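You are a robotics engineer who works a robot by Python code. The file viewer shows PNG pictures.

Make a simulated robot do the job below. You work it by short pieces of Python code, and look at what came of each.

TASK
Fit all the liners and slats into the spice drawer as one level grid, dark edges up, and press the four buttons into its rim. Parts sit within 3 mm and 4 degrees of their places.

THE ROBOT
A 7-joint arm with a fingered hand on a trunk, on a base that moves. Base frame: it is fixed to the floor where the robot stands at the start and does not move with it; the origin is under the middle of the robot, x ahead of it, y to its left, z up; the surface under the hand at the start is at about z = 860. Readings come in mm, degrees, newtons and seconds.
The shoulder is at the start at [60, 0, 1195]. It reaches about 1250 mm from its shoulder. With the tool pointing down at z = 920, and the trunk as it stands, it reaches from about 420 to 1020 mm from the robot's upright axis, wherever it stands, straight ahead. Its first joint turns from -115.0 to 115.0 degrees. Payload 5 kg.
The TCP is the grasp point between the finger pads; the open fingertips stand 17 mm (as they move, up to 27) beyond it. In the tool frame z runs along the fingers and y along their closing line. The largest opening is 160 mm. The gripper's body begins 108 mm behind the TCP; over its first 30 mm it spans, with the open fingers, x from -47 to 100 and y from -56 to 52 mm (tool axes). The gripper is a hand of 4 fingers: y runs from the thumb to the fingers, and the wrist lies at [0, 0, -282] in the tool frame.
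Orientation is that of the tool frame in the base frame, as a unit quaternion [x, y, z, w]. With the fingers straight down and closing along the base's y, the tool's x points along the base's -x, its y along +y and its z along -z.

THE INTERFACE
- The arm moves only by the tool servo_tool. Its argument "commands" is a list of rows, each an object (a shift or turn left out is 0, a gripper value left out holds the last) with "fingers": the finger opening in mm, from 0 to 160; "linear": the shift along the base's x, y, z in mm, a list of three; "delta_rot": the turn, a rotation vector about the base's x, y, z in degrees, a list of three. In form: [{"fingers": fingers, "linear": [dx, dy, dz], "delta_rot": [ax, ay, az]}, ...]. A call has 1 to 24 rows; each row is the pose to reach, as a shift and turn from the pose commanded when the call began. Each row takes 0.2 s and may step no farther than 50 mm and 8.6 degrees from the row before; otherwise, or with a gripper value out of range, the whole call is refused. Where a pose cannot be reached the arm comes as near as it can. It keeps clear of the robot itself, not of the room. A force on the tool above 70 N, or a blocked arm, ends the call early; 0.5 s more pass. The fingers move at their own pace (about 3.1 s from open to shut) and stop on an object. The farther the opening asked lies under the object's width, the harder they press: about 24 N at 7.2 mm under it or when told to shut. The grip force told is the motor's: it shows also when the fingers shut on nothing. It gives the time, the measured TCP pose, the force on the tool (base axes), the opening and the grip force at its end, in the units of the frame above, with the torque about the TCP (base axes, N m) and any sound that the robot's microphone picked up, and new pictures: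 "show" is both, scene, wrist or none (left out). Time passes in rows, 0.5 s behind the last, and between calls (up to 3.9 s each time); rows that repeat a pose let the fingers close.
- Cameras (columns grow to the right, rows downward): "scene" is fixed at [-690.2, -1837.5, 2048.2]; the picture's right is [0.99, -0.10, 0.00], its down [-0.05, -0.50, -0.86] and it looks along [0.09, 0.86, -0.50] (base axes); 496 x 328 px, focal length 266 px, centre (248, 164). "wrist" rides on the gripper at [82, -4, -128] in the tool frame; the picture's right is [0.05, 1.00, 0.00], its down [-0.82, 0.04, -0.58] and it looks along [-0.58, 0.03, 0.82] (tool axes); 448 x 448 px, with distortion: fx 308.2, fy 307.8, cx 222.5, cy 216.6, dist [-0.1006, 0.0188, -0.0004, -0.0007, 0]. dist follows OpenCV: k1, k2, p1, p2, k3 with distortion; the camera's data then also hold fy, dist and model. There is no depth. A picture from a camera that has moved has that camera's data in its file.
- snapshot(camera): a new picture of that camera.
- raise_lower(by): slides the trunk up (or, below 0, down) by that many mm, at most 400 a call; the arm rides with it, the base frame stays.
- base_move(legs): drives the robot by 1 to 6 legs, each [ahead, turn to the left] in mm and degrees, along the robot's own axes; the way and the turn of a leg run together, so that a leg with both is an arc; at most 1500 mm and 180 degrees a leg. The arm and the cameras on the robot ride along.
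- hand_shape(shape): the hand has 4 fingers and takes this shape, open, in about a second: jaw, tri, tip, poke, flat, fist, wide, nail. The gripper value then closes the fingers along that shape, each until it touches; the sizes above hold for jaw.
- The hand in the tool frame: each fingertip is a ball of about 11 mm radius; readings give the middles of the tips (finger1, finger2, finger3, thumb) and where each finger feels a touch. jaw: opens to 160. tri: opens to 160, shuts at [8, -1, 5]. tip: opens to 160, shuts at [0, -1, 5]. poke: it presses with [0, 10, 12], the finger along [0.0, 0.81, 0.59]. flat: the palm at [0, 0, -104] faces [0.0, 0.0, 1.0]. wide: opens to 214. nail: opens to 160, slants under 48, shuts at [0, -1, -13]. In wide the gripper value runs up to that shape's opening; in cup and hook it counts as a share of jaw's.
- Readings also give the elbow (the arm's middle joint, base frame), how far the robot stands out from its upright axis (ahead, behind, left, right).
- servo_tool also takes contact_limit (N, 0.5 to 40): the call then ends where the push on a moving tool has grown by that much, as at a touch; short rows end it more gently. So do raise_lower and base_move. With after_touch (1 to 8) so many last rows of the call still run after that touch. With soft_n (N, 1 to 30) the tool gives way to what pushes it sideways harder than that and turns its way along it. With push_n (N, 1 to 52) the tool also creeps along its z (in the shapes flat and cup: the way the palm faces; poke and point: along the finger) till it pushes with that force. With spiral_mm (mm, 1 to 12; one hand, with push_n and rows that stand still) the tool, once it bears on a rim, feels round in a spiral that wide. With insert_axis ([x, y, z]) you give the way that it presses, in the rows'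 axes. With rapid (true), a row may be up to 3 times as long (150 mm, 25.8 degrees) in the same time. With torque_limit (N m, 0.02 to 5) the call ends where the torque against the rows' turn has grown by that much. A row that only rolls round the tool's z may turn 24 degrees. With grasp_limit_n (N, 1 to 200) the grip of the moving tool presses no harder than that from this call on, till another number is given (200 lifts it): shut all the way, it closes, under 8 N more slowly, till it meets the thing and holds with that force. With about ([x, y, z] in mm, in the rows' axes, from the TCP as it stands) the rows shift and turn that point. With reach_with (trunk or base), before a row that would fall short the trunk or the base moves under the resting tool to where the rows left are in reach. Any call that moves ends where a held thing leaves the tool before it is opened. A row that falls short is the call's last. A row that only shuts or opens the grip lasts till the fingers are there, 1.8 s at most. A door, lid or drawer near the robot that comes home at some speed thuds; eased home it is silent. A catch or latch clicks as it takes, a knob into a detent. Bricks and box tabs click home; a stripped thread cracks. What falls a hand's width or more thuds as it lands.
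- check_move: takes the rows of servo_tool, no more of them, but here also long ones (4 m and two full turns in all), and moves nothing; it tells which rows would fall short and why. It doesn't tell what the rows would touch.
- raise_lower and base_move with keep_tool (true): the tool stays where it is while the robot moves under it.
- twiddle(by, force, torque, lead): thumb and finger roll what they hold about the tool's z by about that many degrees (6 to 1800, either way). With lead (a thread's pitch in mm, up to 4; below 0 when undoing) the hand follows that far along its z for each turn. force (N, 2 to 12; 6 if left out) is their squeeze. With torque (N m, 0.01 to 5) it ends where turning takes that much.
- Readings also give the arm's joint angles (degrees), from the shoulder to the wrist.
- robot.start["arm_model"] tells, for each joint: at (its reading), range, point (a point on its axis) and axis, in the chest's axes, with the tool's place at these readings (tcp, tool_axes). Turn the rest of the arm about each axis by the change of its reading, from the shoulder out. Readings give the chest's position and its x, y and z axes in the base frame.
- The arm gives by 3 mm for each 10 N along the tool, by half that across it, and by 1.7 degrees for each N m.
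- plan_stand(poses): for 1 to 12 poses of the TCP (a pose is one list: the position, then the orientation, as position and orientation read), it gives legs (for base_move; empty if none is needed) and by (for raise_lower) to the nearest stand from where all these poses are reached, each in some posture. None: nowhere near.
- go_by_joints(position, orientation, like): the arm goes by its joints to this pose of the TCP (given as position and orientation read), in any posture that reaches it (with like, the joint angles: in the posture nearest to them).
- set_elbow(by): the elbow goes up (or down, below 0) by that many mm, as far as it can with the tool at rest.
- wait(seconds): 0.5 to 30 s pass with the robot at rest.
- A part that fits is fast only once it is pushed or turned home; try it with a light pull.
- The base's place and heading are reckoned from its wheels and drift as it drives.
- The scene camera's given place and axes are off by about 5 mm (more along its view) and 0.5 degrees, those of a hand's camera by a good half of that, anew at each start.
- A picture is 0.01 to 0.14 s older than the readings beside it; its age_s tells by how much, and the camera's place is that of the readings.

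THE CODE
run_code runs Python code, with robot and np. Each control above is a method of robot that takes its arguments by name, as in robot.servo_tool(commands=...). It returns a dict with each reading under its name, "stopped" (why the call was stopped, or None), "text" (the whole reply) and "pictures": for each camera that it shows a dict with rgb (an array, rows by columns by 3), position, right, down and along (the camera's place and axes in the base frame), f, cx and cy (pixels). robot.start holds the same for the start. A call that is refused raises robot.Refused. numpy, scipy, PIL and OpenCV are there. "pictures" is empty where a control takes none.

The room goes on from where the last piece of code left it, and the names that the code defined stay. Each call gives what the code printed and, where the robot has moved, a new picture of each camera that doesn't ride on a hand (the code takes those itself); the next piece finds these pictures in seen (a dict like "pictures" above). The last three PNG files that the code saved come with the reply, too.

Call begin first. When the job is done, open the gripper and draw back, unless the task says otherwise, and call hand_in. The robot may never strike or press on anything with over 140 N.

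Request:
begin()

```text
The code runs in /workdir/runs/start0.
t: 0.0
position: [620.2, -258.8, 1146.1]
orientation: [0.0, 1.0, 0.001, 0.0]
contact_force: [-0.4, -0.8, 0.0]
ft_torque: [-0.01, 0.0, -0.05]
grip_width: 159.9
grasp_force: 0.0
shape: jaw
fingertips: [[30.4, 88.9, 8.0], [0.6, 90.6, 7.1], [-29.9, 89.9, 5.9], [0.0, -92.4, 3.2]]
joint angles: [44.7, 21.5, 24.9, 104.1, -10.6, 56.7, -105.6]
elbow: [226.6, -142.2, 1645.0]
trunk travel left (down, up): [-550.0, 440.0]
robot x, y, heading: [1.1, 0.4, 0.1]
stands out: [681.0, 310.0, 350.0, 366.0]
chest position: [-0.4, -0.6, 1194.7]
chest axes: [[1.0, 0.0, -0.0001], [0.0, 1.0, 0.0], [0.0001, 0.0, 1.0]]
at 0 s; pictures: scene
```

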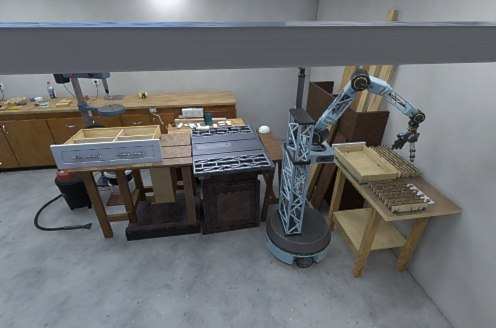

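```python
from PIL import Image
import cv2, json
def save(name, rgb, s=1):
    im=Image.fromarray(np.asarray(rgb).astype(np.uint8))
    if s!=1: im=im.resize((int(im.width*s),int(im.height*s)),Image.BICUBIC)
    im.save(name)
print({k:v for k,v in robot.start.items() if k!='pictures'})
r=robot.snapshot(camera='wrist')
print(r.keys())
print(r['text'])
p=r['pictures']['wrist']
print({k:v for k,v in p.items() if k!='rgb'})
save('w.png',p['rgb'],2)
s=robot.snapshot(camera='scene')['pictures']['scene']
save('s.png',s['rgb'][100:260,300:480],5)
```

```text
{'stopped': None, 'text': 't: 0.0\nposition: [620.2, -258.8, 1146.1]\norientation: [0.0, 1.0, 0.001, 0.0]\ncontact_force: [-0.4, -0.8, 0.0]\nft_torque: [-0.01, 0.0, -0.05]\ngrip_width: 159.9\ngrasp_force: 0.0\nshape: jaw\nfingertips: [[30.4, 88.9, 8.0], [0.6, 90.6, 7.1], [-29.9, 89.9, 5.9], [0.0, -92.4, 3.2]]\njoint angles: [44.7, 21.5, 24.9, 104.1, -10.6, 56.7, -105.6]\nelbow: [226.6, -142.2, 1645.0]\ntrunk travel left (down, up): [-550.0, 440.0]\nrobot x, y, heading: [1.1, 0.4, 0.1]\nstands out: [681.0, 310.0, 350.0, 366.0]\nchest position: [-0.4, -0.6, 1194.7]\nchest axes: [[1.0, 0.0, -0.0001], [0.0, 1.0, 0.0], [0.0001, 0.0, 1.0]]', 't': 0.0, 'position': [620.2, -258.8, 1146.1], 'orientation': [0.0, 1.0, 0.001, 0.0], 'contact_force': [-0.4, -0.8, 0.0], 'ft_torque': [-0.01, 0.0, -0.05], 'grip_width': 159.9, 'grasp_force': 0.0, 'shape': 'jaw', 'fingertips': [[30.4, 88.9, 8.0], [0.6, 90.6, 7.1], [-29.9, 89.9, 5.9], [0.0, -92.4, 3.2]], 'joint angles': [44.7, 21.5, 24.9, 104.1, -10.6, 56.7, -105.6], 'elbow': [226.6, -142.2, 1645.0], 'trunk travel left (down, up)': [-550.0, 440.0], 'robot x, y, heading': [1.1, 0.4, 0.1], 'stands out': [681.0, 310.0, 350.0, 366.0], 'chest position': [-0.4, -0.6, 1194.7], 'chest axes': [[1.0, 0.0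, -0.0001], [0.0, 1.0, 0.0], [0.0001, 0.0, 1.0]], 'arm_model': {'at': [44.73, 21.51, 24.86, 104.06, -10.56, 56.71, -105.58], 'range': [[-112.0, 112.0], [-18.0, 155.0], [-147.0, 147.0], [2.0, 147.0], [-164.0, 164.0], [-115.0, 115.0], [-172.0, 172.0]], 'point': [[59.9, 0.1, -99.9], [59.9, 0.1, 0.1], [98.9, -38.6, 139.4], [228.6, -141.5, 450.1], [367.7, -188.4, 404.7], [620.1, -258.6, 232.8], [620.1, -258.5, 162.8]], 'axis': [[0.0001, 0.0, -1.0], [0.7038, 0.7104, 0.0], [0.2604, -0.258, 0.9304], [0.3607, 0.9199, 0.1541], [0.8055, -0.2239, -0.5487], [0.2684, 0.9633, 0.001], [0.0005, 0.0009, -1.0]], 'slides': [False, False, False, False, False, False, False], 'tcp': [620.2, -258.4, -48.9], 'tool_axes': [[-1.0, -0.0001, -0.0005], [-0.0001, 1.0, 0.0009], [0.0005, 0.0009, -1.0]]}}
dict_keys(['stopped', 'text', 'taken', 'pictures'])
taken
{'position': array([ 538.9, -263.3, 1272.8]), 'right': array([-5.100e-02,  9.987e-01, -1.000e-04]), 'down': array([0.8144, 0.0417, 0.5788]), 'along': array([ 0.578 ,  0.0294, -0.8154]), 'f': 308.2, 'cx': 222.5, 'cy': 216.6, 'fy': 307.8, 'dist': array([-0.1006,  0.0188, -0.0004, -0.0007,  0.    ]), 'model': 'radial', 'age_s': 0.109}
at 0 s; pictures: w.png, s.png
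```

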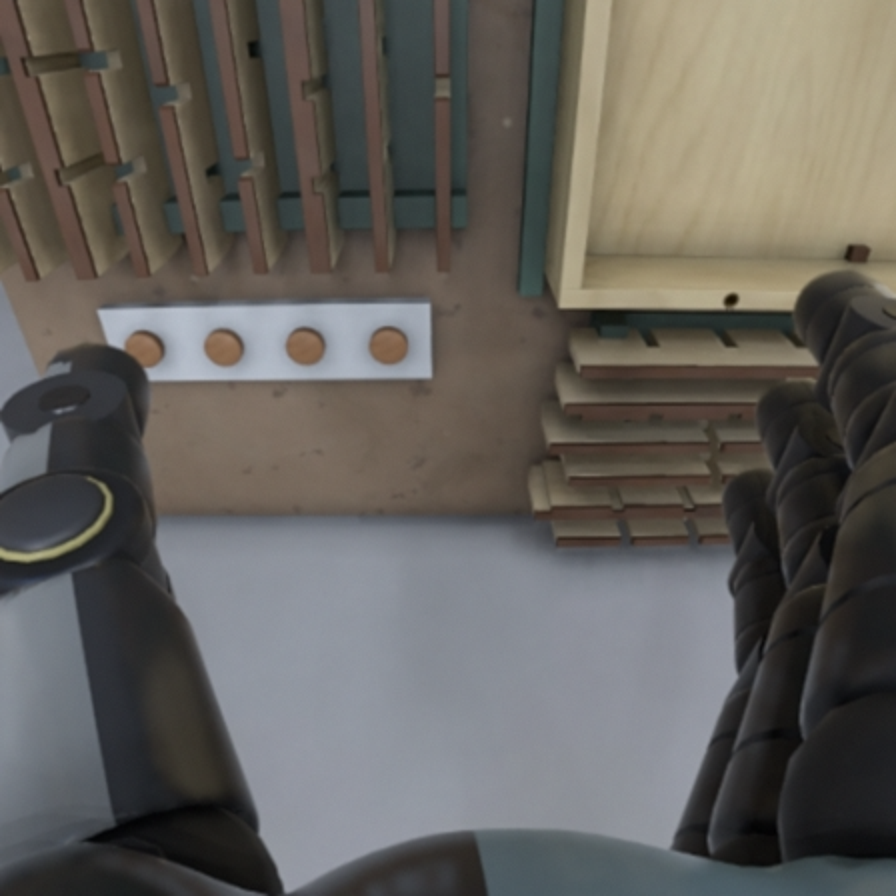

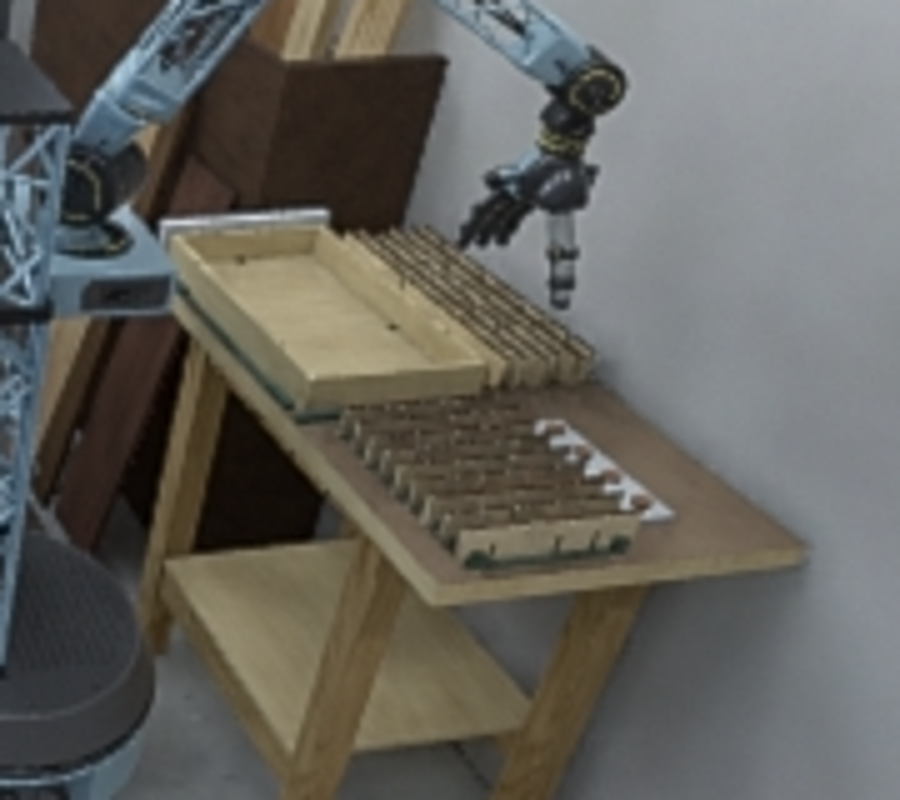

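```python
from scipy.spatial.transform import Rotation as Rot
import pickle, time, os
np.set_printoptions(precision=2, suppress=True, linewidth=150)
ST={'last':robot.start}
PICS=[]
R0=Rot.from_quat([0,1,0,0])
def cur():
    l=ST['last']; return np.array(l['position'],float), Rot.from_quat(l['orientation'])
def brief(r):
    print('t',r.get('t'),'pos',r['position'],'rv',(Rot.from_quat(r['orientation'])*R0.inv()).as_rotvec(degrees=True),'F',r['contact_force'],'T',r['ft_torque'],'w',r['grip_width'],'g',r['grasp_force'],'stop',r['stopped'])
def servo(rows,**kw):
    r=robot.servo_tool(commands=rows,**kw); ST['last']=r; return r
def ori(yaw=0,pitch=0,roll=0):
    # yaw about base z ; pitch about base y (before yaw); roll about base x
    return Rot.from_euler('z',yaw,degrees=True)*Rot.from_euler('y',pitch,degrees=True)*Rot.from_euler('x',roll,degrees=True)*R0
def goto(pos=None,R=None,fingers=None,step=40,astep=7,verbose=True,hold=0,**kw):
    while True:
        p,Rc=cur()
        tp=p if pos is None else np.array(pos,float)
        tR=Rc if R is None else R
        d=tp-p; rv=(tR*Rc.inv()).as_rotvec(degrees=True)
        n=int(max(1,np.ceil(np.linalg.norm(d)/step),np.ceil(np.linalg.norm(rv)/astep)))
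        m=min(n,24-hold)
        rows=[]
        for i in range(1,m+1):
            row={'linear':(d*i/n).tolist(),'delta_rot':(rv*i/n).tolist()}
            if fingers is not None: row['fingers']=float(fingers)
            rows.append(row)
        if m==n: rows+= [rows[-1]]*hold
        r=servo(rows,**kw)
        if m==n or r['stopped']: break
    if verbose: brief(r)
    return r
def snap(name=None,s=2):
    p=robot.snapshot(camera='wrist')['pictures']['wrist']
    p=dict(p); p['tcp']=cur(); p['read']={k:v for k,v in ST['last'].items() if k not in('pictures','text')}
    PICS.append(p)
    if name: save(name,p['rgb'],s)
    return len(PICS)-1
print(ori(0,35).apply([-0.58,0.03,0.82]))
r=goto([500,-400,1200],ori(0,25))
print(r['text'])
i=snap('w.png'); print({k:v for k,v in PICS[i].items() if k not in('rgb','read')})
```

```text
[ 0.    0.03 -1.  ]
t 1.6 pos [500.0, -399.7, 1200.5] rv [ 0.23 24.6   0.  ] F [0.0, 0.7, 0.0] T [-0.02, 0.0, 0.01] w 159.9 g 0.0 stop None
t: 1.6
position: [500.0, -399.7, 1200.5]
orientation: [0.0, 0.977, 0.002, -0.213]
contact_force: [0.0, 0.7, 0.0]
ft_torque: [-0.02, 0.0, 0.01]
grip_width: 159.9
grasp_force: 0.0
shape: jaw
fingertips: [[29.9, 90.6, 6.3], [0.1, 89.5, 6.5], [-29.5, 89.7, 5.6], [0.0, -92.4, 3.2]]
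joint angles: [48.6, 26.7, 17.6, 90.9, -20.2, 85.8, -115.8]
elbow: [243.8, -184.8, 1621.9]
joints allow a turn about the tool's z of: [360.0, -90.0]
trunk travel left (down, up): [-550.0, 440.0]
robot x, y, heading: [1.1, 0.4, 0.1]
stands out: [682.0, 310.0, 350.0, 508.0]
chest position: [-0.6, -0.1, 1194.7]
chest axes: [[1.0, 0.0001, 0.0001], [-0.0001, 1.0, -0.0004], [-0.0001, 0.0004, 1.0]]
{'position': array([ 479.7, -404.4, 1351.1]), 'right': array([-0.05,  1.  ,  0.03]), 'down': array([0.98, 0.04, 0.18]), 'along': array([ 0.18,  0.03, -0.98]), 'f': 308.2, 'cx': 222.5, 'cy': 216.6, 'fy': 307.8, 'dist': array([-0.1 ,  0.02, -0.  , -0.  ,  0.  ]), 'model': 'radial', 'age_s': 0.128, 'tcp': (array([ 500. , -399.7, 1200.5]), Rotation.from_matrix(array([[-0.91,  0.  , -0.42],
                            [-0.  ,  1.  ,  0.  ],
                            [ 0.42,  0.  , -0.91]])))}
at 2 s; pictures: scene, w.png
```

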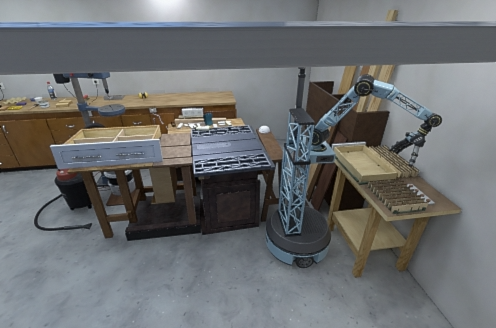

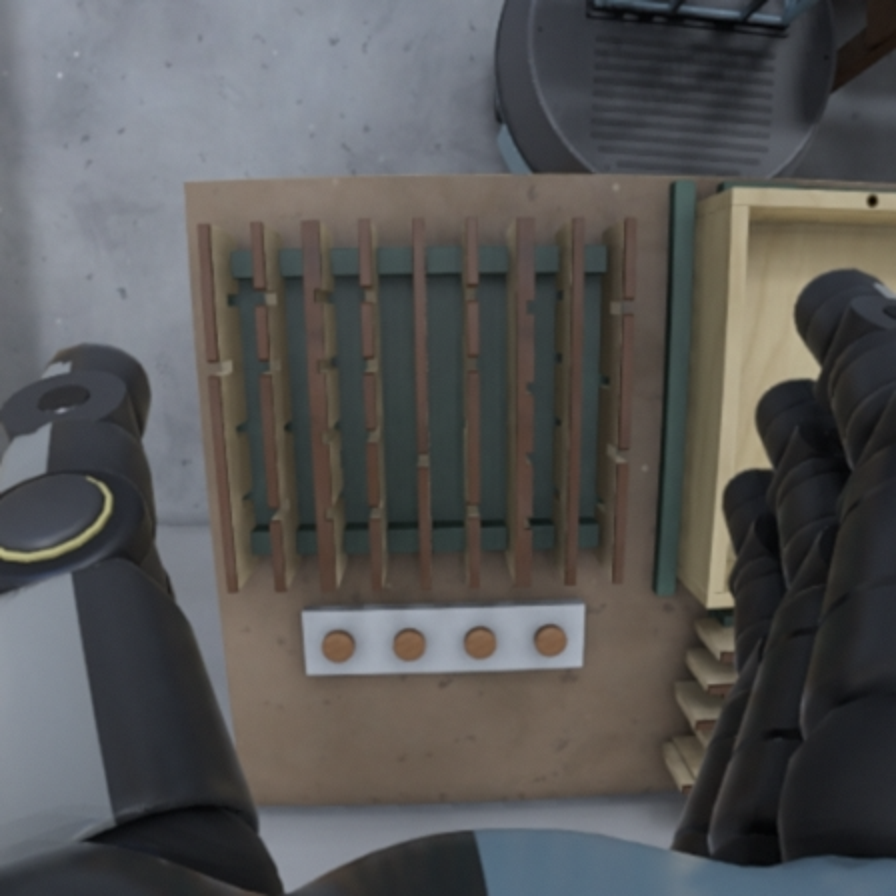

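```python
r=goto([560,-50,1230],ori(0,25))
i=snap('w.png')
r=goto([560,200,1230],ori(0,25))
i=snap('w2.png')
r=goto([720,120,1200],ori(0,25))
i=snap('w3.png')
```

```text
t 3.9 pos [560.9, -52.5, 1231.5] rv [-0.46 25.29  0.  ] F [0.5, 0.4, -0.5] T [0.04, -0.05, 0.0] w 159.9 g 0.1 stop None
t 5.8 pos [557.3, 203.3, 1228.1] rv [ 0.12 25.18  0.23] F [-0.1, 0.3, 0.2] T [0.02, -0.01, 0.02] w 159.9 g 0.1 stop None
t 7.4 pos [722.1, 118.2, 1197.2] rv [ 0.   24.96 -0.12] F [0.1, 0.0, -0.6] T [-0.02, -0.03, -0.03] w 159.9 g 0.1 stop None
at 7 s; pictures: scene, w.png, w2.png, w3.png
```

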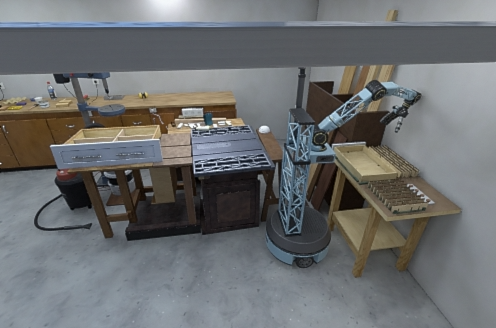

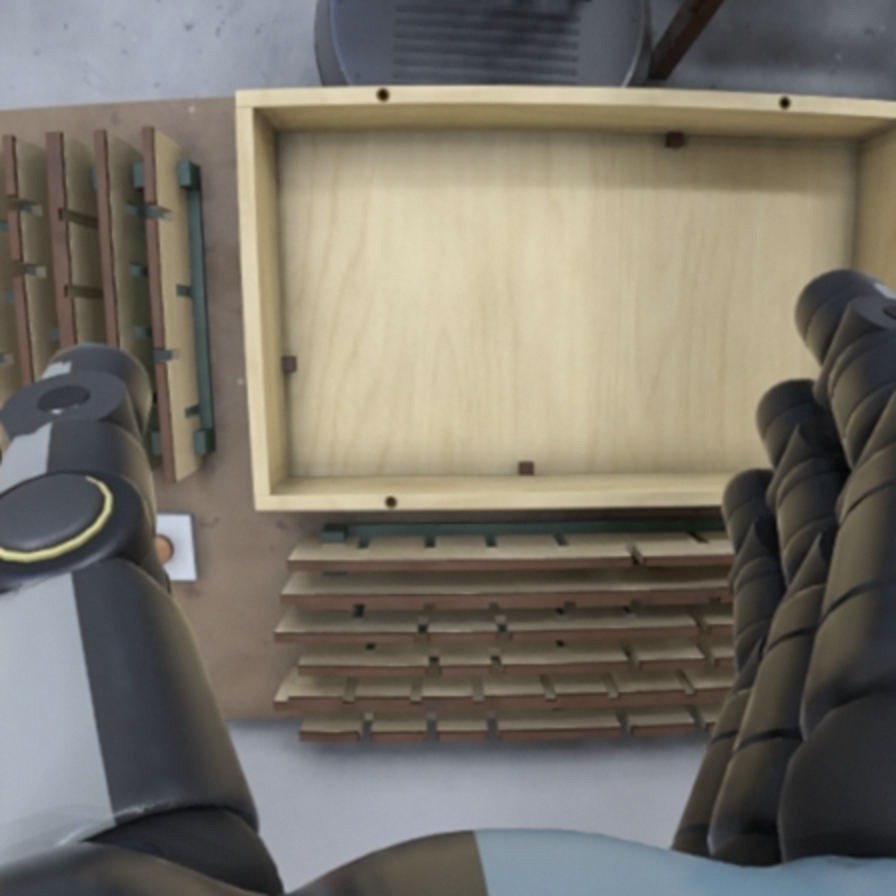

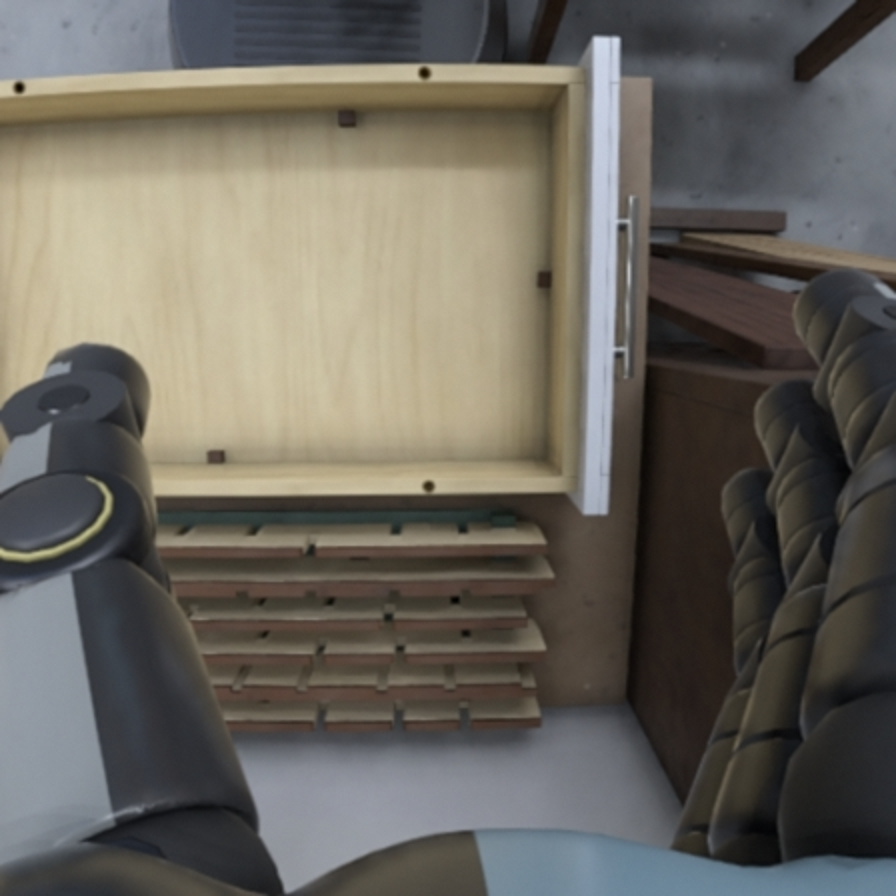

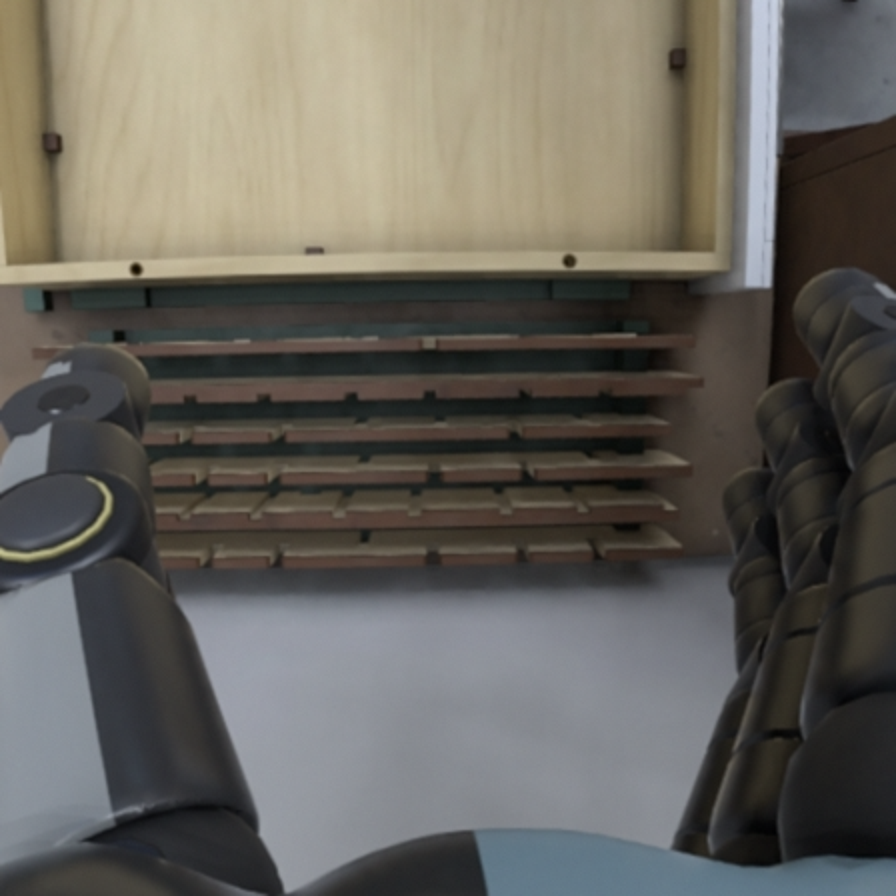

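```python
r=robot.hand_shape(shape='wide'); ST['last']=r
def view(campos, yaw=0, pitch=35, roll=0, name=None, **kw):
    R=ori(yaw,pitch,roll)
    tp=np.array(campos,float)-R.apply([82,-4,-128])
    r=goto(tp,R,hold=3,**kw)
    return snap(name)
a=view([600,100,1330],0,30,0,'w.png')
b=view([600,-100,1250],0,30,0,'w2.png')
c=view([600,250,1250],0,30,0,'w3.png')
print(a,b,c)
print(ST['last']['text'])
```

```text
t 9.7 pos [608.0, 105.4, 1179.8] rv [ 0.23 29.91  0.12] F [0.0, 0.2, 0.2] T [0.02, -0.01, -0.03] w 213.3 g 0.2 stop None
t 11.6 pos [605.8, -97.9, 1099.4] rv [-0.12 30.13  0.  ] F [0.5, -0.1, -0.2] T [-0.03, 0.0, -0.02] w 213.3 g 0.0 stop None
t 14.0 pos [606.1, 256.5, 1098.3] rv [ 0.   30.13  0.  ] F [0.9, -0.8, -0.9] T [0.01, 0.04, 0.07] w 213.5 g 0.0 stop None
4 5 6
t: 14.0
position: [606.1, 256.5, 1098.3]
orientation: [0.0, 0.966, 0.0, -0.26]
contact_force: [0.9, -0.8, -0.9]
mean force: [0.21, 0.14, 0.48]
ft_torque: [0.01, 0.04, 0.07]
grip_width: 213.5
grasp_force: 0.0
shape: wide
fingertips: [[30.3, 117.0, -11.3], [-0.4, 118.7, -10.6], [-30.3, 117.9, -10.5], [0.6, -120.4, -16.4]]
touch: [[37.0, 128.1, -4.7], -, -, -]
joint angles: [1.5, 40.6, 33.2, 88.5, -6.4, 83.1, -57.9]
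elbow: [416.6, 11.2, 1549.8]
joints allow a turn about the tool's z of: [280.0, -160.0]
trunk travel left (down, up): [-550.0, 440.0]
robot x, y, heading: [1.1, 0.4, 0.1]
stands out: [815.0, 310.0, 389.0, 350.0]
chest position: [-0.2, -0.0, 1194.7]
chest axes: [[1.0, -0.0001, -0.0002], [0.0001, 1.0, -0.0002], [0.0002, 0.0002, 1.0]]
at 14 s; pictures: scene, w.png, w2.png, w3.png
```

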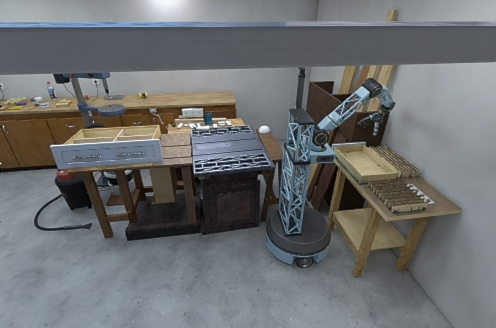

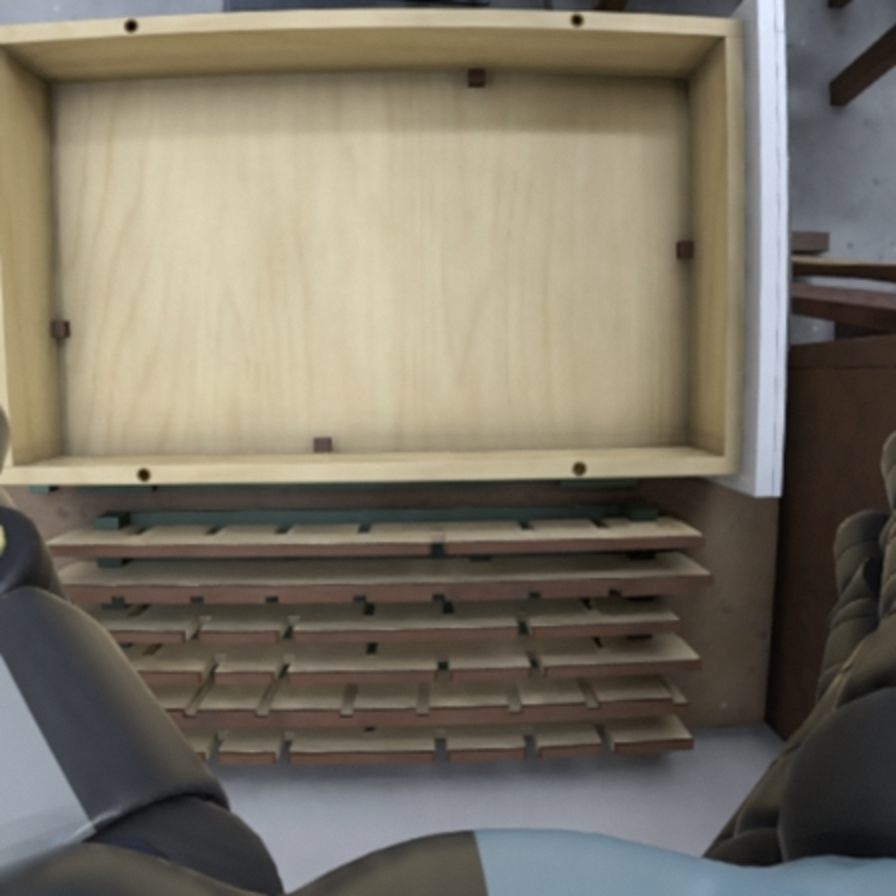

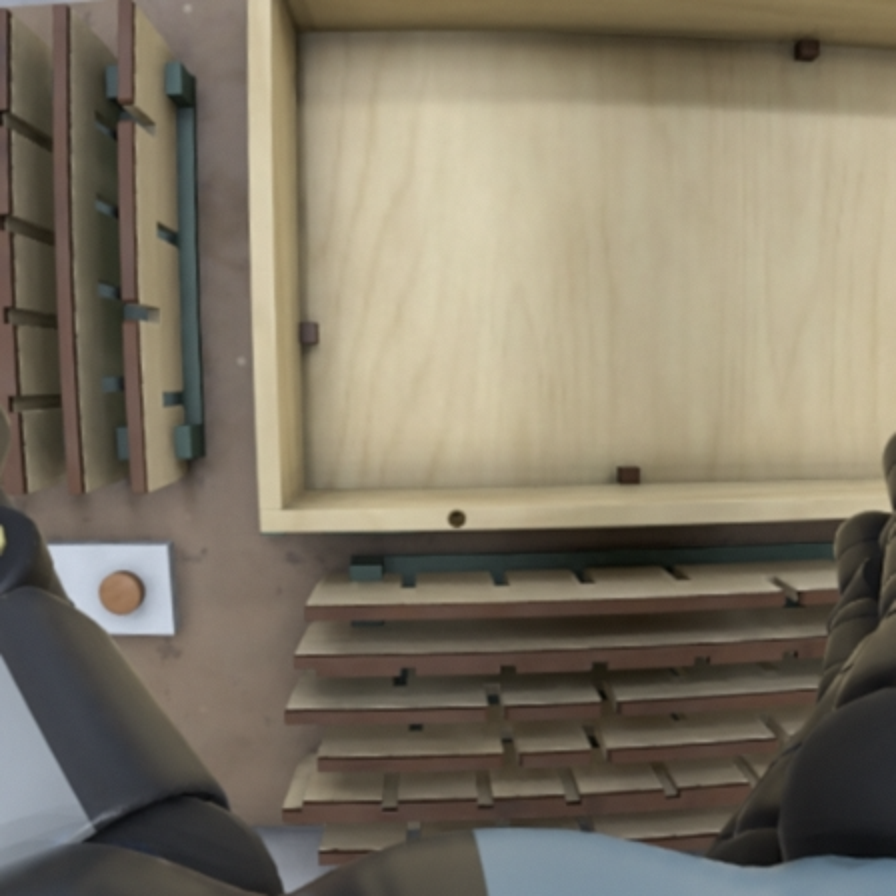

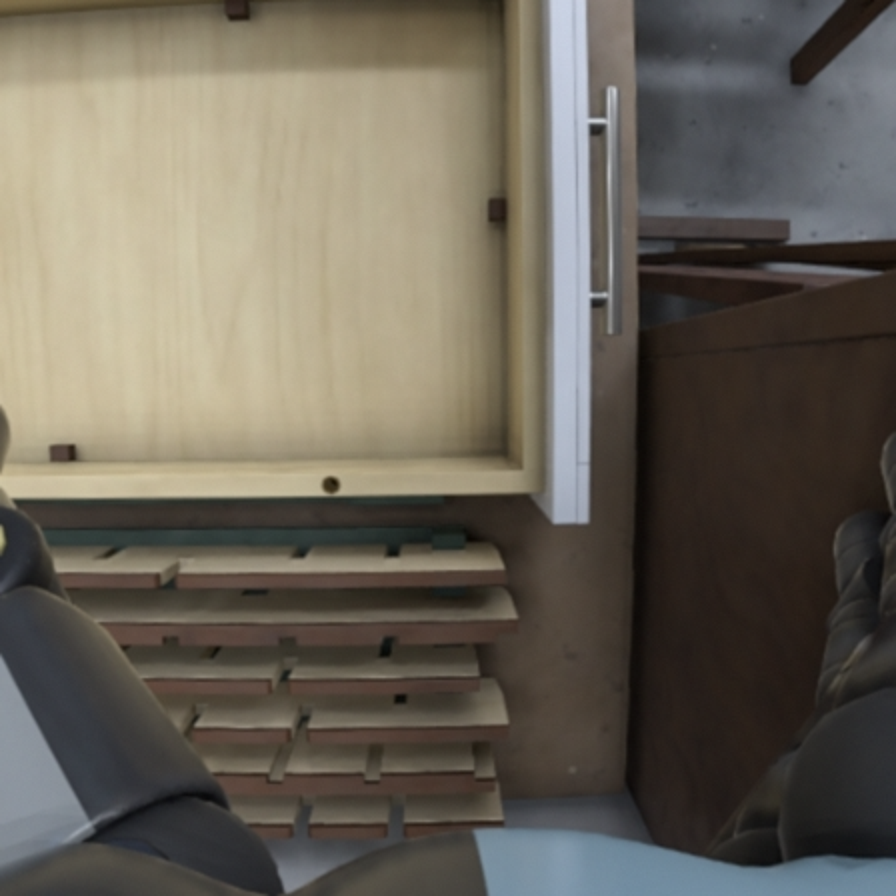

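```python
CAL={'dr':np.zeros(3),'dt':np.zeros(3)}
def cam(p,cal=None):
    cal=cal or CAL
    Rm=np.stack([p['right'],p['down'],p['along']],1)
    u,s,vt=np.linalg.svd(Rm); Rm=u@vt
    C=np.array(p['position'],float)
    if 'dist' in p:
        C=C+Rm@cal['dt']; Rm=Rm@Rot.from_rotvec(cal['dr'],degrees=True).as_matrix()
        if 'fix' in p:
            C=C+p['fix'][:3]; Rm=Rot.from_rotvec(p['fix'][3:],degrees=True).as_matrix()@Rm
    return C,Rm
def proj(p,X,cal=None):
    C,Rm=cam(p,cal); X=np.asarray(X,float)
    q=(X-C)@Rm
    x=q[...,0]/q[...,2]; y=q[...,1]/q[...,2]
    if 'dist' in p:
        k1,k2,p1,p2,k3=p['dist']; r2=x*x+y*y
        f=1+k1*r2+k2*r2*r2
        x,y=x*f+2*p1*x*y+p2*(r2+2*x*x), y*f+p1*(r2+2*y*y)+2*p2*x*y
    return np.stack([x*p['f']+p['cx'],y*p.get('fy',p['f'])+p['cy']],-1)
def ray(p,uv,cal=None):
    C,Rm=cam(p,cal); uv=np.asarray(uv,float)
    xd=(uv[...,0]-p['cx'])/p['f']; yd=(uv[...,1]-p['cy'])/p.get('fy',p['f'])
    x,y=xd,yd
    if 'dist' in p:
        k1,k2,p1,p2,k3=p['dist']
        for _ in range(12):
            r2=x*x+y*y; f=1+k1*r2+k2*r2*r2
            x,y=(xd-2*p1*x*y-p2*(r2+2*x*x))/f,(yd-p1*(r2+2*y*y)-2*p2*x*y)/f
    d=np.stack([x,y,np.ones_like(x)],-1)@Rm.T
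    return C,d/np.linalg.norm(d,axis=-1,keepdims=True)
def onplane(p,uv,val,ax=2):
    C,d=ray(p,uv); t=(val-C[ax])/d[...,ax]
    return C+d*t[...,None]
def tri(obs):
    A=np.zeros((3,3)); b=np.zeros(3)
    for i,uv in obs:
        C,d=ray(PICS[i],uv); M=np.eye(3)-np.outer(d,d); A+=M; b+=M@C
    X=np.linalg.solve(A,b)
    return X,[np.round(proj(PICS[i],X)-uv,1).tolist() for i,uv in obs]
h=lambda u,v:np.array([u/2-0.25,v/2-0.25])
print('wall',onplane(PICS[0],h(180,524),0))
print('table',onplane(PICS[0],h(400,803),860),onplane(PICS[0],h(400,178),860),onplane(PICS[0],h(185,183),860))
print(tri([(4,h(143,474)),(5,h(457,518)),(3,h(136,269))]))
print(tri([(4,h(579,469)),(6,h(331,485)),(3,h(570,261))]))
print(tri([(4,h(60,329)),(5,h(309,333)),(3,h(52,143))]))
sc=seen['scene']
print(onplane(sc,np.array([440.,303]),0))
save('s.png',sc['rgb'][:,280:],3)
```

```text
wall [ 969.4  -961.11    0.  ]
table [ 930.44 -413.62  860.  ] [ 373.92 -431.05  860.  ] [ 383.19 -596.46  860.  ]
(array([673.22, -83.22, 934.98]), [[-0.1, 0.7], [-0.8, 0.6], [0.7, -1.2]])
(array([658.12, 204.15, 930.41]), [[0.3, 0.6], [-0.7, -1.7], [0.3, 0.8]])
(array([ 577.62, -173.9 ,  879.09]), [[-0.4, 0.6], [-0.8, 0.8], [1.0, -1.2]])
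[ 980.53 -714.09    0.  ]
at 14 s; pictures: s.png
```

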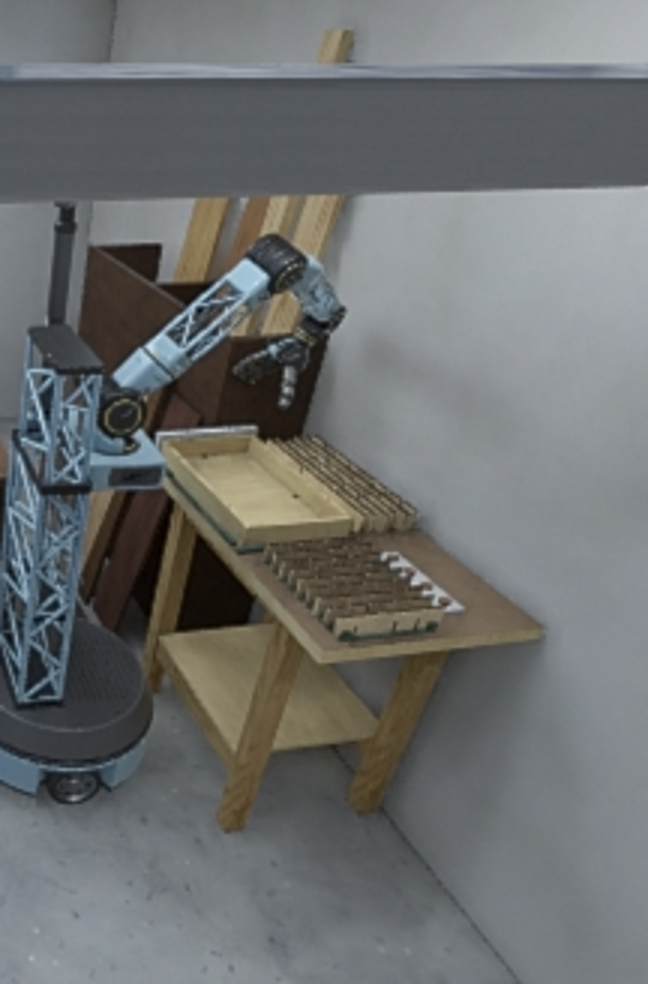

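```python
for uv in [(385,808),(518,980),(335,748)]:
    print(onplane(sc,np.array([280+uv[0]/3-0.33,uv[1]/3-0.33]),0))
print('wall',onplane(PICS[0],h(165,524),0),onplane(PICS[0],h(215,524),0))
print('table far',onplane(PICS[4],h(740,726),860),onplane(PICS[6],h(600,795),860))
a=view([520,50,1400],0,30,0,'w.png')
b=view([560,50,1380],-45,25,0,'w2.png')
c=view([560,0,1380],-90,25,0,'w3.png')
print(a,b,c)
print(ST['last']['text'])
```

```text
[ 924.6  -382.28    0.  ]
[ 940.45 -893.42    0.  ]
[ 905.48 -145.34    0.  ]
wall [ 971.23 -996.77    0.  ] [ 965.28 -878.57    0.  ]
table far [885.54 380.48 860.  ] [888.26 386.97 860.  ]
t 16.3 pos [528.2, 54.0, 1246.2] rv [-0.12 29.55 -0.23] F [0.8, 0.6, 0.0] T [-0.02, 0.02, 0.03] w 213.5 g 0.0 stop None
t 18.4 pos [577.0, 37.6, 1231.0] rv [ 10.2   23.83 -44.34] F [-0.3, 0.9, -0.2] T [0.02, -0.02, -0.03] w 213.5 g 0.0 stop None
t 20.4 pos [563.2, -21.3, 1228.4] rv [ 19.6   19.85 -88.26] F [-0.2, 0.2, -0.6] T [-0.04, 0.0, 0.03] w 213.5 g 0.1 stop None
7 8 9
t: 20.4
position: [563.2, -21.3, 1228.4]
orientation: [0.689, 0.691, 0.153, -0.155]
contact_force: [-0.2, 0.2, -0.6]
mean force: [0.26, -0.12, 0.35]
ft_torque: [-0.04, 0.0, 0.03]
grip_width: 213.5
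grasp_force: 0.1
shape: wide
fingertips: [[30.4, 118.8, -11.8], [-0.4, 118.7, -10.6], [-30.3, 117.9, -10.5], [0.6, -120.4, -16.4]]
joint angles: [30.5, 7.5, 16.1, 113.7, 24.2, 67.7, -25.5]
elbow: [160.9, -43.0, 1681.7]
joints allow a turn about the tool's z of: [200.0, -150.0]
trunk travel left (down, up): [-550.0, 440.0]
robot x, y, heading: [1.1, 0.4, 0.1]
stands out: [696.0, 310.0, 350.0, 350.0]
chest position: [-0.3, -0.4, 1194.7]
chest axes: [[1.0, 0.0, -0.0001], [0.0, 1.0, 0.0001], [0.0001, -0.0001, 1.0]]
at 20 s; pictures: scene, w.png, w2.png, w3.png
```

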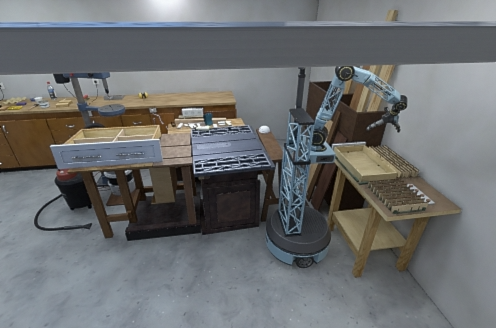

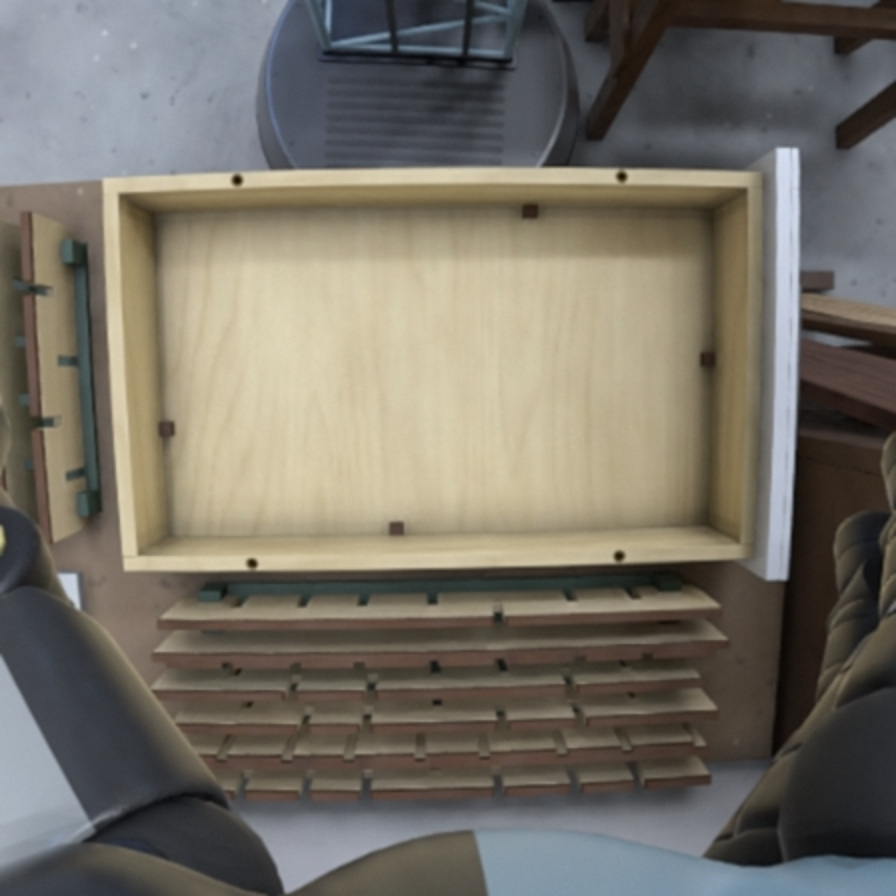

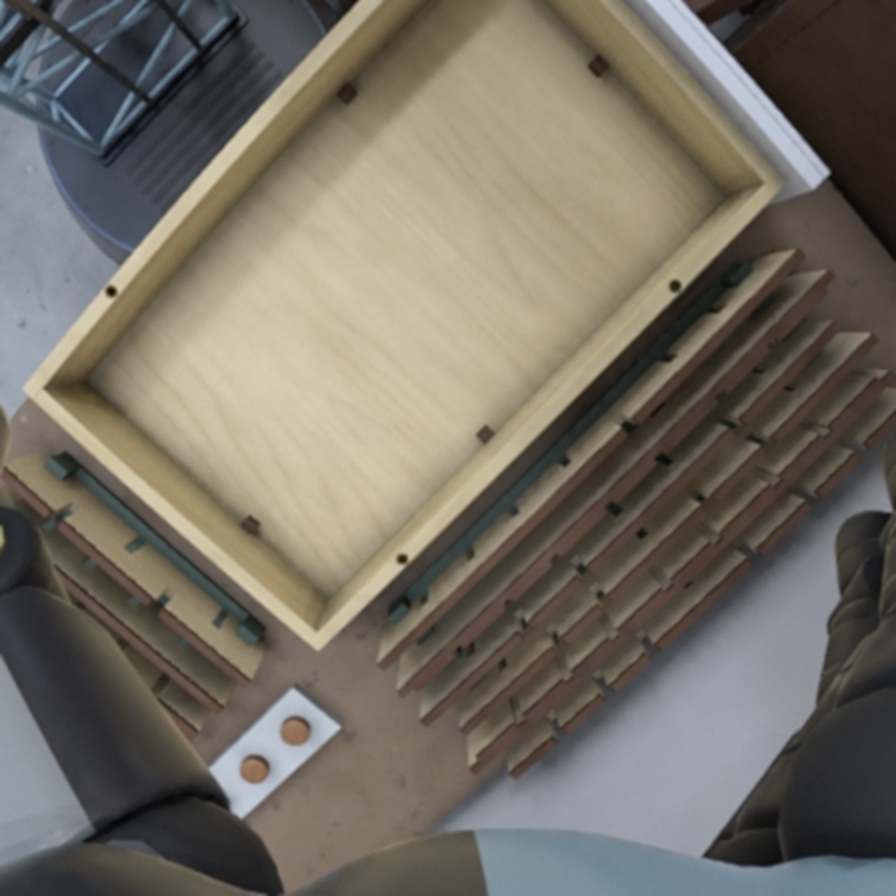

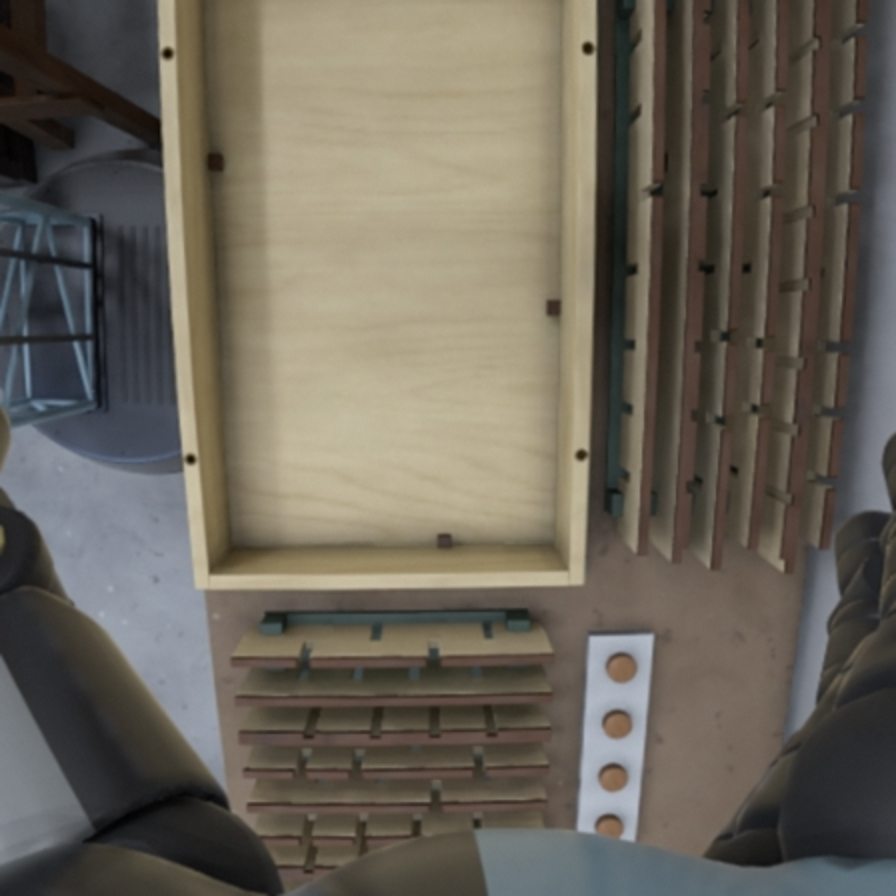

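```python
a=view([540,-260,1220],-90,25,0,'w.png')
b=view([540,-360,1200],-90,25,0,'w2.png')
c=view([540,-470,1200],-90,25,0,'w3.png')
print(a,b,c)
print(ST['last']['text'])
```

```text
t 22.8 pos [542.7, -279.2, 1068.9] rv [ 19.47  19.85 -88.51] F [-1.0, 0.5, 1.5] T [0.0, -0.05, 0.0] w 213.5 g 0.1 stop None
t 24.0 pos [542.5, -379.5, 1050.0] rv [ 19.85  19.21 -88.37] F [-0.4, -0.2, -1.0] T [-0.02, 0.01, 0.03] w 213.5 g 0.1 stop None
t 26.0 pos [546.3, -491.4, 1049.9] rv [ 19.34  19.6  -88.38] F [0.2, -0.1, -0.2] T [0.0, -0.03, 0.01] w 213.5 g 0.0 stop None
10 11 12
t: 26.0
position: [546.3, -491.4, 1049.9]
orientation: [0.69, 0.691, 0.151, -0.153]
contact_force: [0.2, -0.1, -0.2]
mean force: [0.25, -0.27, 0.17]
ft_torque: [0.0, -0.03, 0.01]
grip_width: 213.5
grasp_force: 0.0
shape: wide
fingertips: [[30.4, 118.8, -11.8], [-0.4, 118.7, -10.6], [-30.3, 117.9, -10.5], [0.6, -120.4, -16.4]]
joint angles: [53.8, 43.4, 3.9, 80.7, 13.1, 76.0, -56.0]
elbow: [285.7, -300.6, 1529.0]
joints allow a turn about the tool's z of: [260.0, -170.0]
trunk travel left (down, up): [-550.0, 440.0]
robot x, y, heading: [1.1, 0.4, 0.1]
stands out: [679.0, 310.0, 350.0, 678.0]
chest position: [0.0, -1.1, 1194.0]
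chest axes: [[1.0, 0.0, -0.0001], [0.0, 1.0, 0.0002], [0.0001, -0.0002, 1.0]]
at 26 s; pictures: scene, w.png, w2.png, w3.png
```

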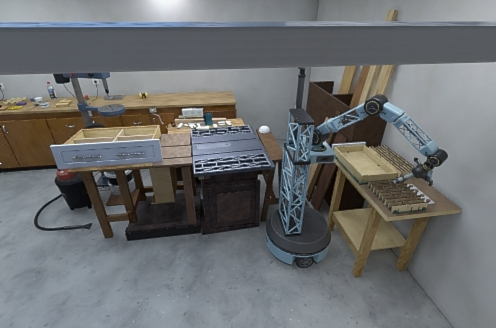

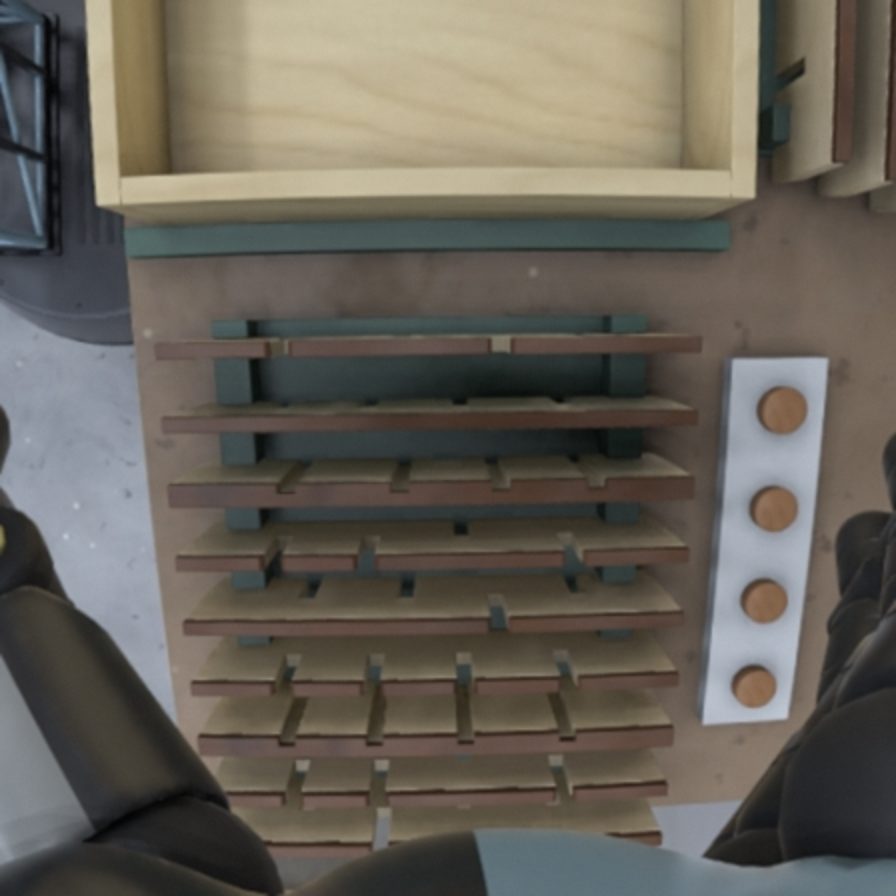

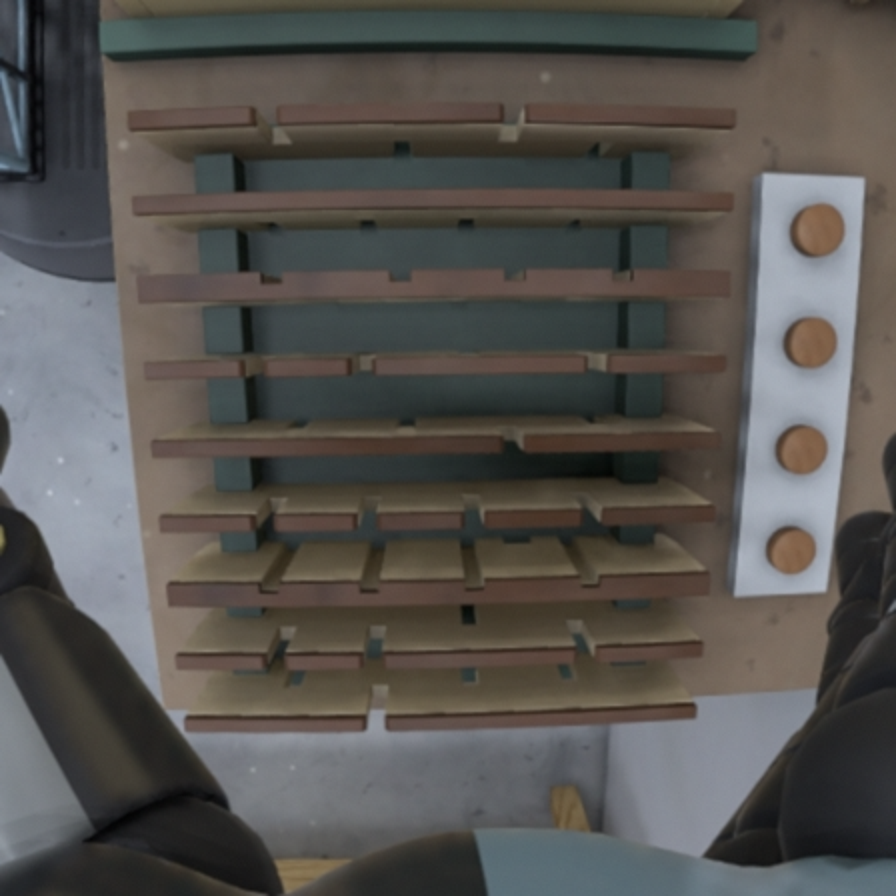

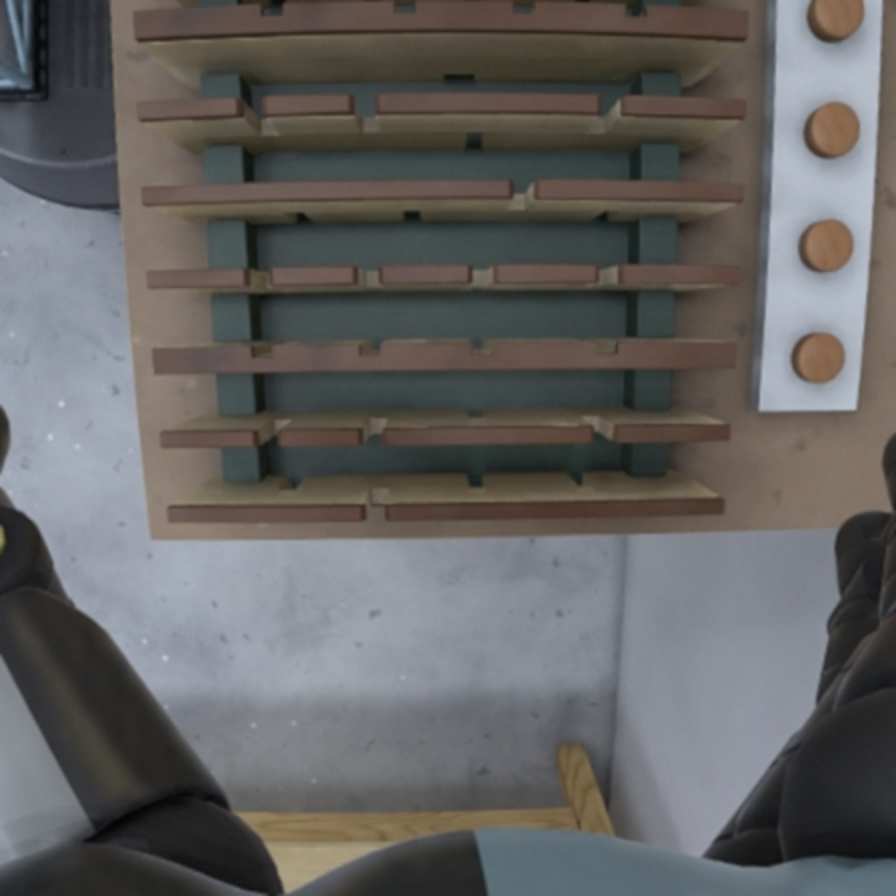

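```python
a=view([560,-350,1280],-135,25,0,None)
a=view([600,-350,1220],-177,25,0,'w.png')
b=view([640,-50,1300],-177,25,0,'w2.png')
print(ST['last']['text'])
c=view([760,-50,1200],-177,25,0,'w3.png')
print(a,b,c)
print(ST['last']['text'])
```

```text
t 28.3 pos [548.5, -367.2, 1129.5] rv [  29.39   12.05 -132.69] F [-0.3, 0.0, 0.1] T [0.02, 0.01, 0.03] w 213.5 g 0.0 stop None
t 30.2 pos [581.2, -353.9, 1069.1] rv [  38.39    1.24 -172.69] F [0.0, 0.4, -0.7] T [0.0, -0.04, -0.02] w 213.5 g 0.0 stop None
t 32.9 pos [619.0, -54.3, 1150.8] rv [  38.28    0.89 -172.95] F [0.6, -0.1, -0.1] T [-0.03, 0.0, -0.01] w 213.5 g 0.1 stop None
t: 32.9
position: [619.0, -54.3, 1150.8]
orientation: [0.976, 0.025, 0.216, -0.005]
contact_force: [0.6, -0.1, -0.1]
mean force: [0.02, 0.3, -0.06]
ft_torque: [-0.03, 0.0, -0.01]
grip_width: 213.5
grasp_force: 0.1
shape: wide
fingertips: [[30.4, 118.8, -11.8], [-0.4, 118.7, -10.6], [-30.3, 117.9, -10.5], [0.6, -120.4, -16.4]]
joint angles: [4.2, 4.1, -3.8, 129.0, 12.3, 22.8, 68.8]
elbow: [136.7, -6.5, 1689.0]
joints allow a turn about the tool's z of: [110.0, -250.0]
trunk travel left (down, up): [-550.0, 440.0]
robot x, y, heading: [1.1, 0.4, 0.1]
stands out: [663.0, 310.0, 350.0, 350.0]
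chest position: [-1.3, 1.2, 1194.0]
chest axes: [[1.0, 0.0001, 0.0], [-0.0001, 1.0, -0.0002], [0.0, 0.0002, 1.0]]
t 34.4 pos [740.3, -57.0, 1049.8] rv [  38.11    0.89 -172.98] F [0.7, -0.1, -0.2] T [-0.01, -0.01, -0.02] w 213.5 g 0.1 stop None
14 15 16
t: 34.4
position: [740.3, -57.0, 1049.8]
orientation: [0.976, 0.025, 0.215, -0.005]
contact_force: [0.7, -0.1, -0.2]
mean force: [0.79, 0.04, -0.29]
ft_torque: [-0.01, -0.01, -0.02]
grip_width: 213.5
grasp_force: 0.1
shape: wide
fingertips: [[30.4, 118.8, -11.8], [-0.4, 118.7, -10.6], [-30.3, 117.9, -10.5], [0.6, -120.4, -16.4]]
joint angles: [5.2, 23.6, -1.5, 117.0, 17.1, 15.4, 65.1]
elbow: [300.1, -22.1, 1635.0]
joints allow a turn about the tool's z of: [150.0, -310.0]
trunk travel left (down, up): [-550.0, 440.0]
robot x, y, heading: [1.1, 0.4, 0.1]
stands out: [784.0, 310.0, 350.0, 350.0]
chest position: [-0.9, 1.1, 1194.0]
chest axes: [[1.0, 0.0, -0.0003], [0.0, 1.0, -0.0001], [0.0003, 0.0001, 1.0]]
at 34 s; pictures: scene, w.png, w2.png, w3.png
```

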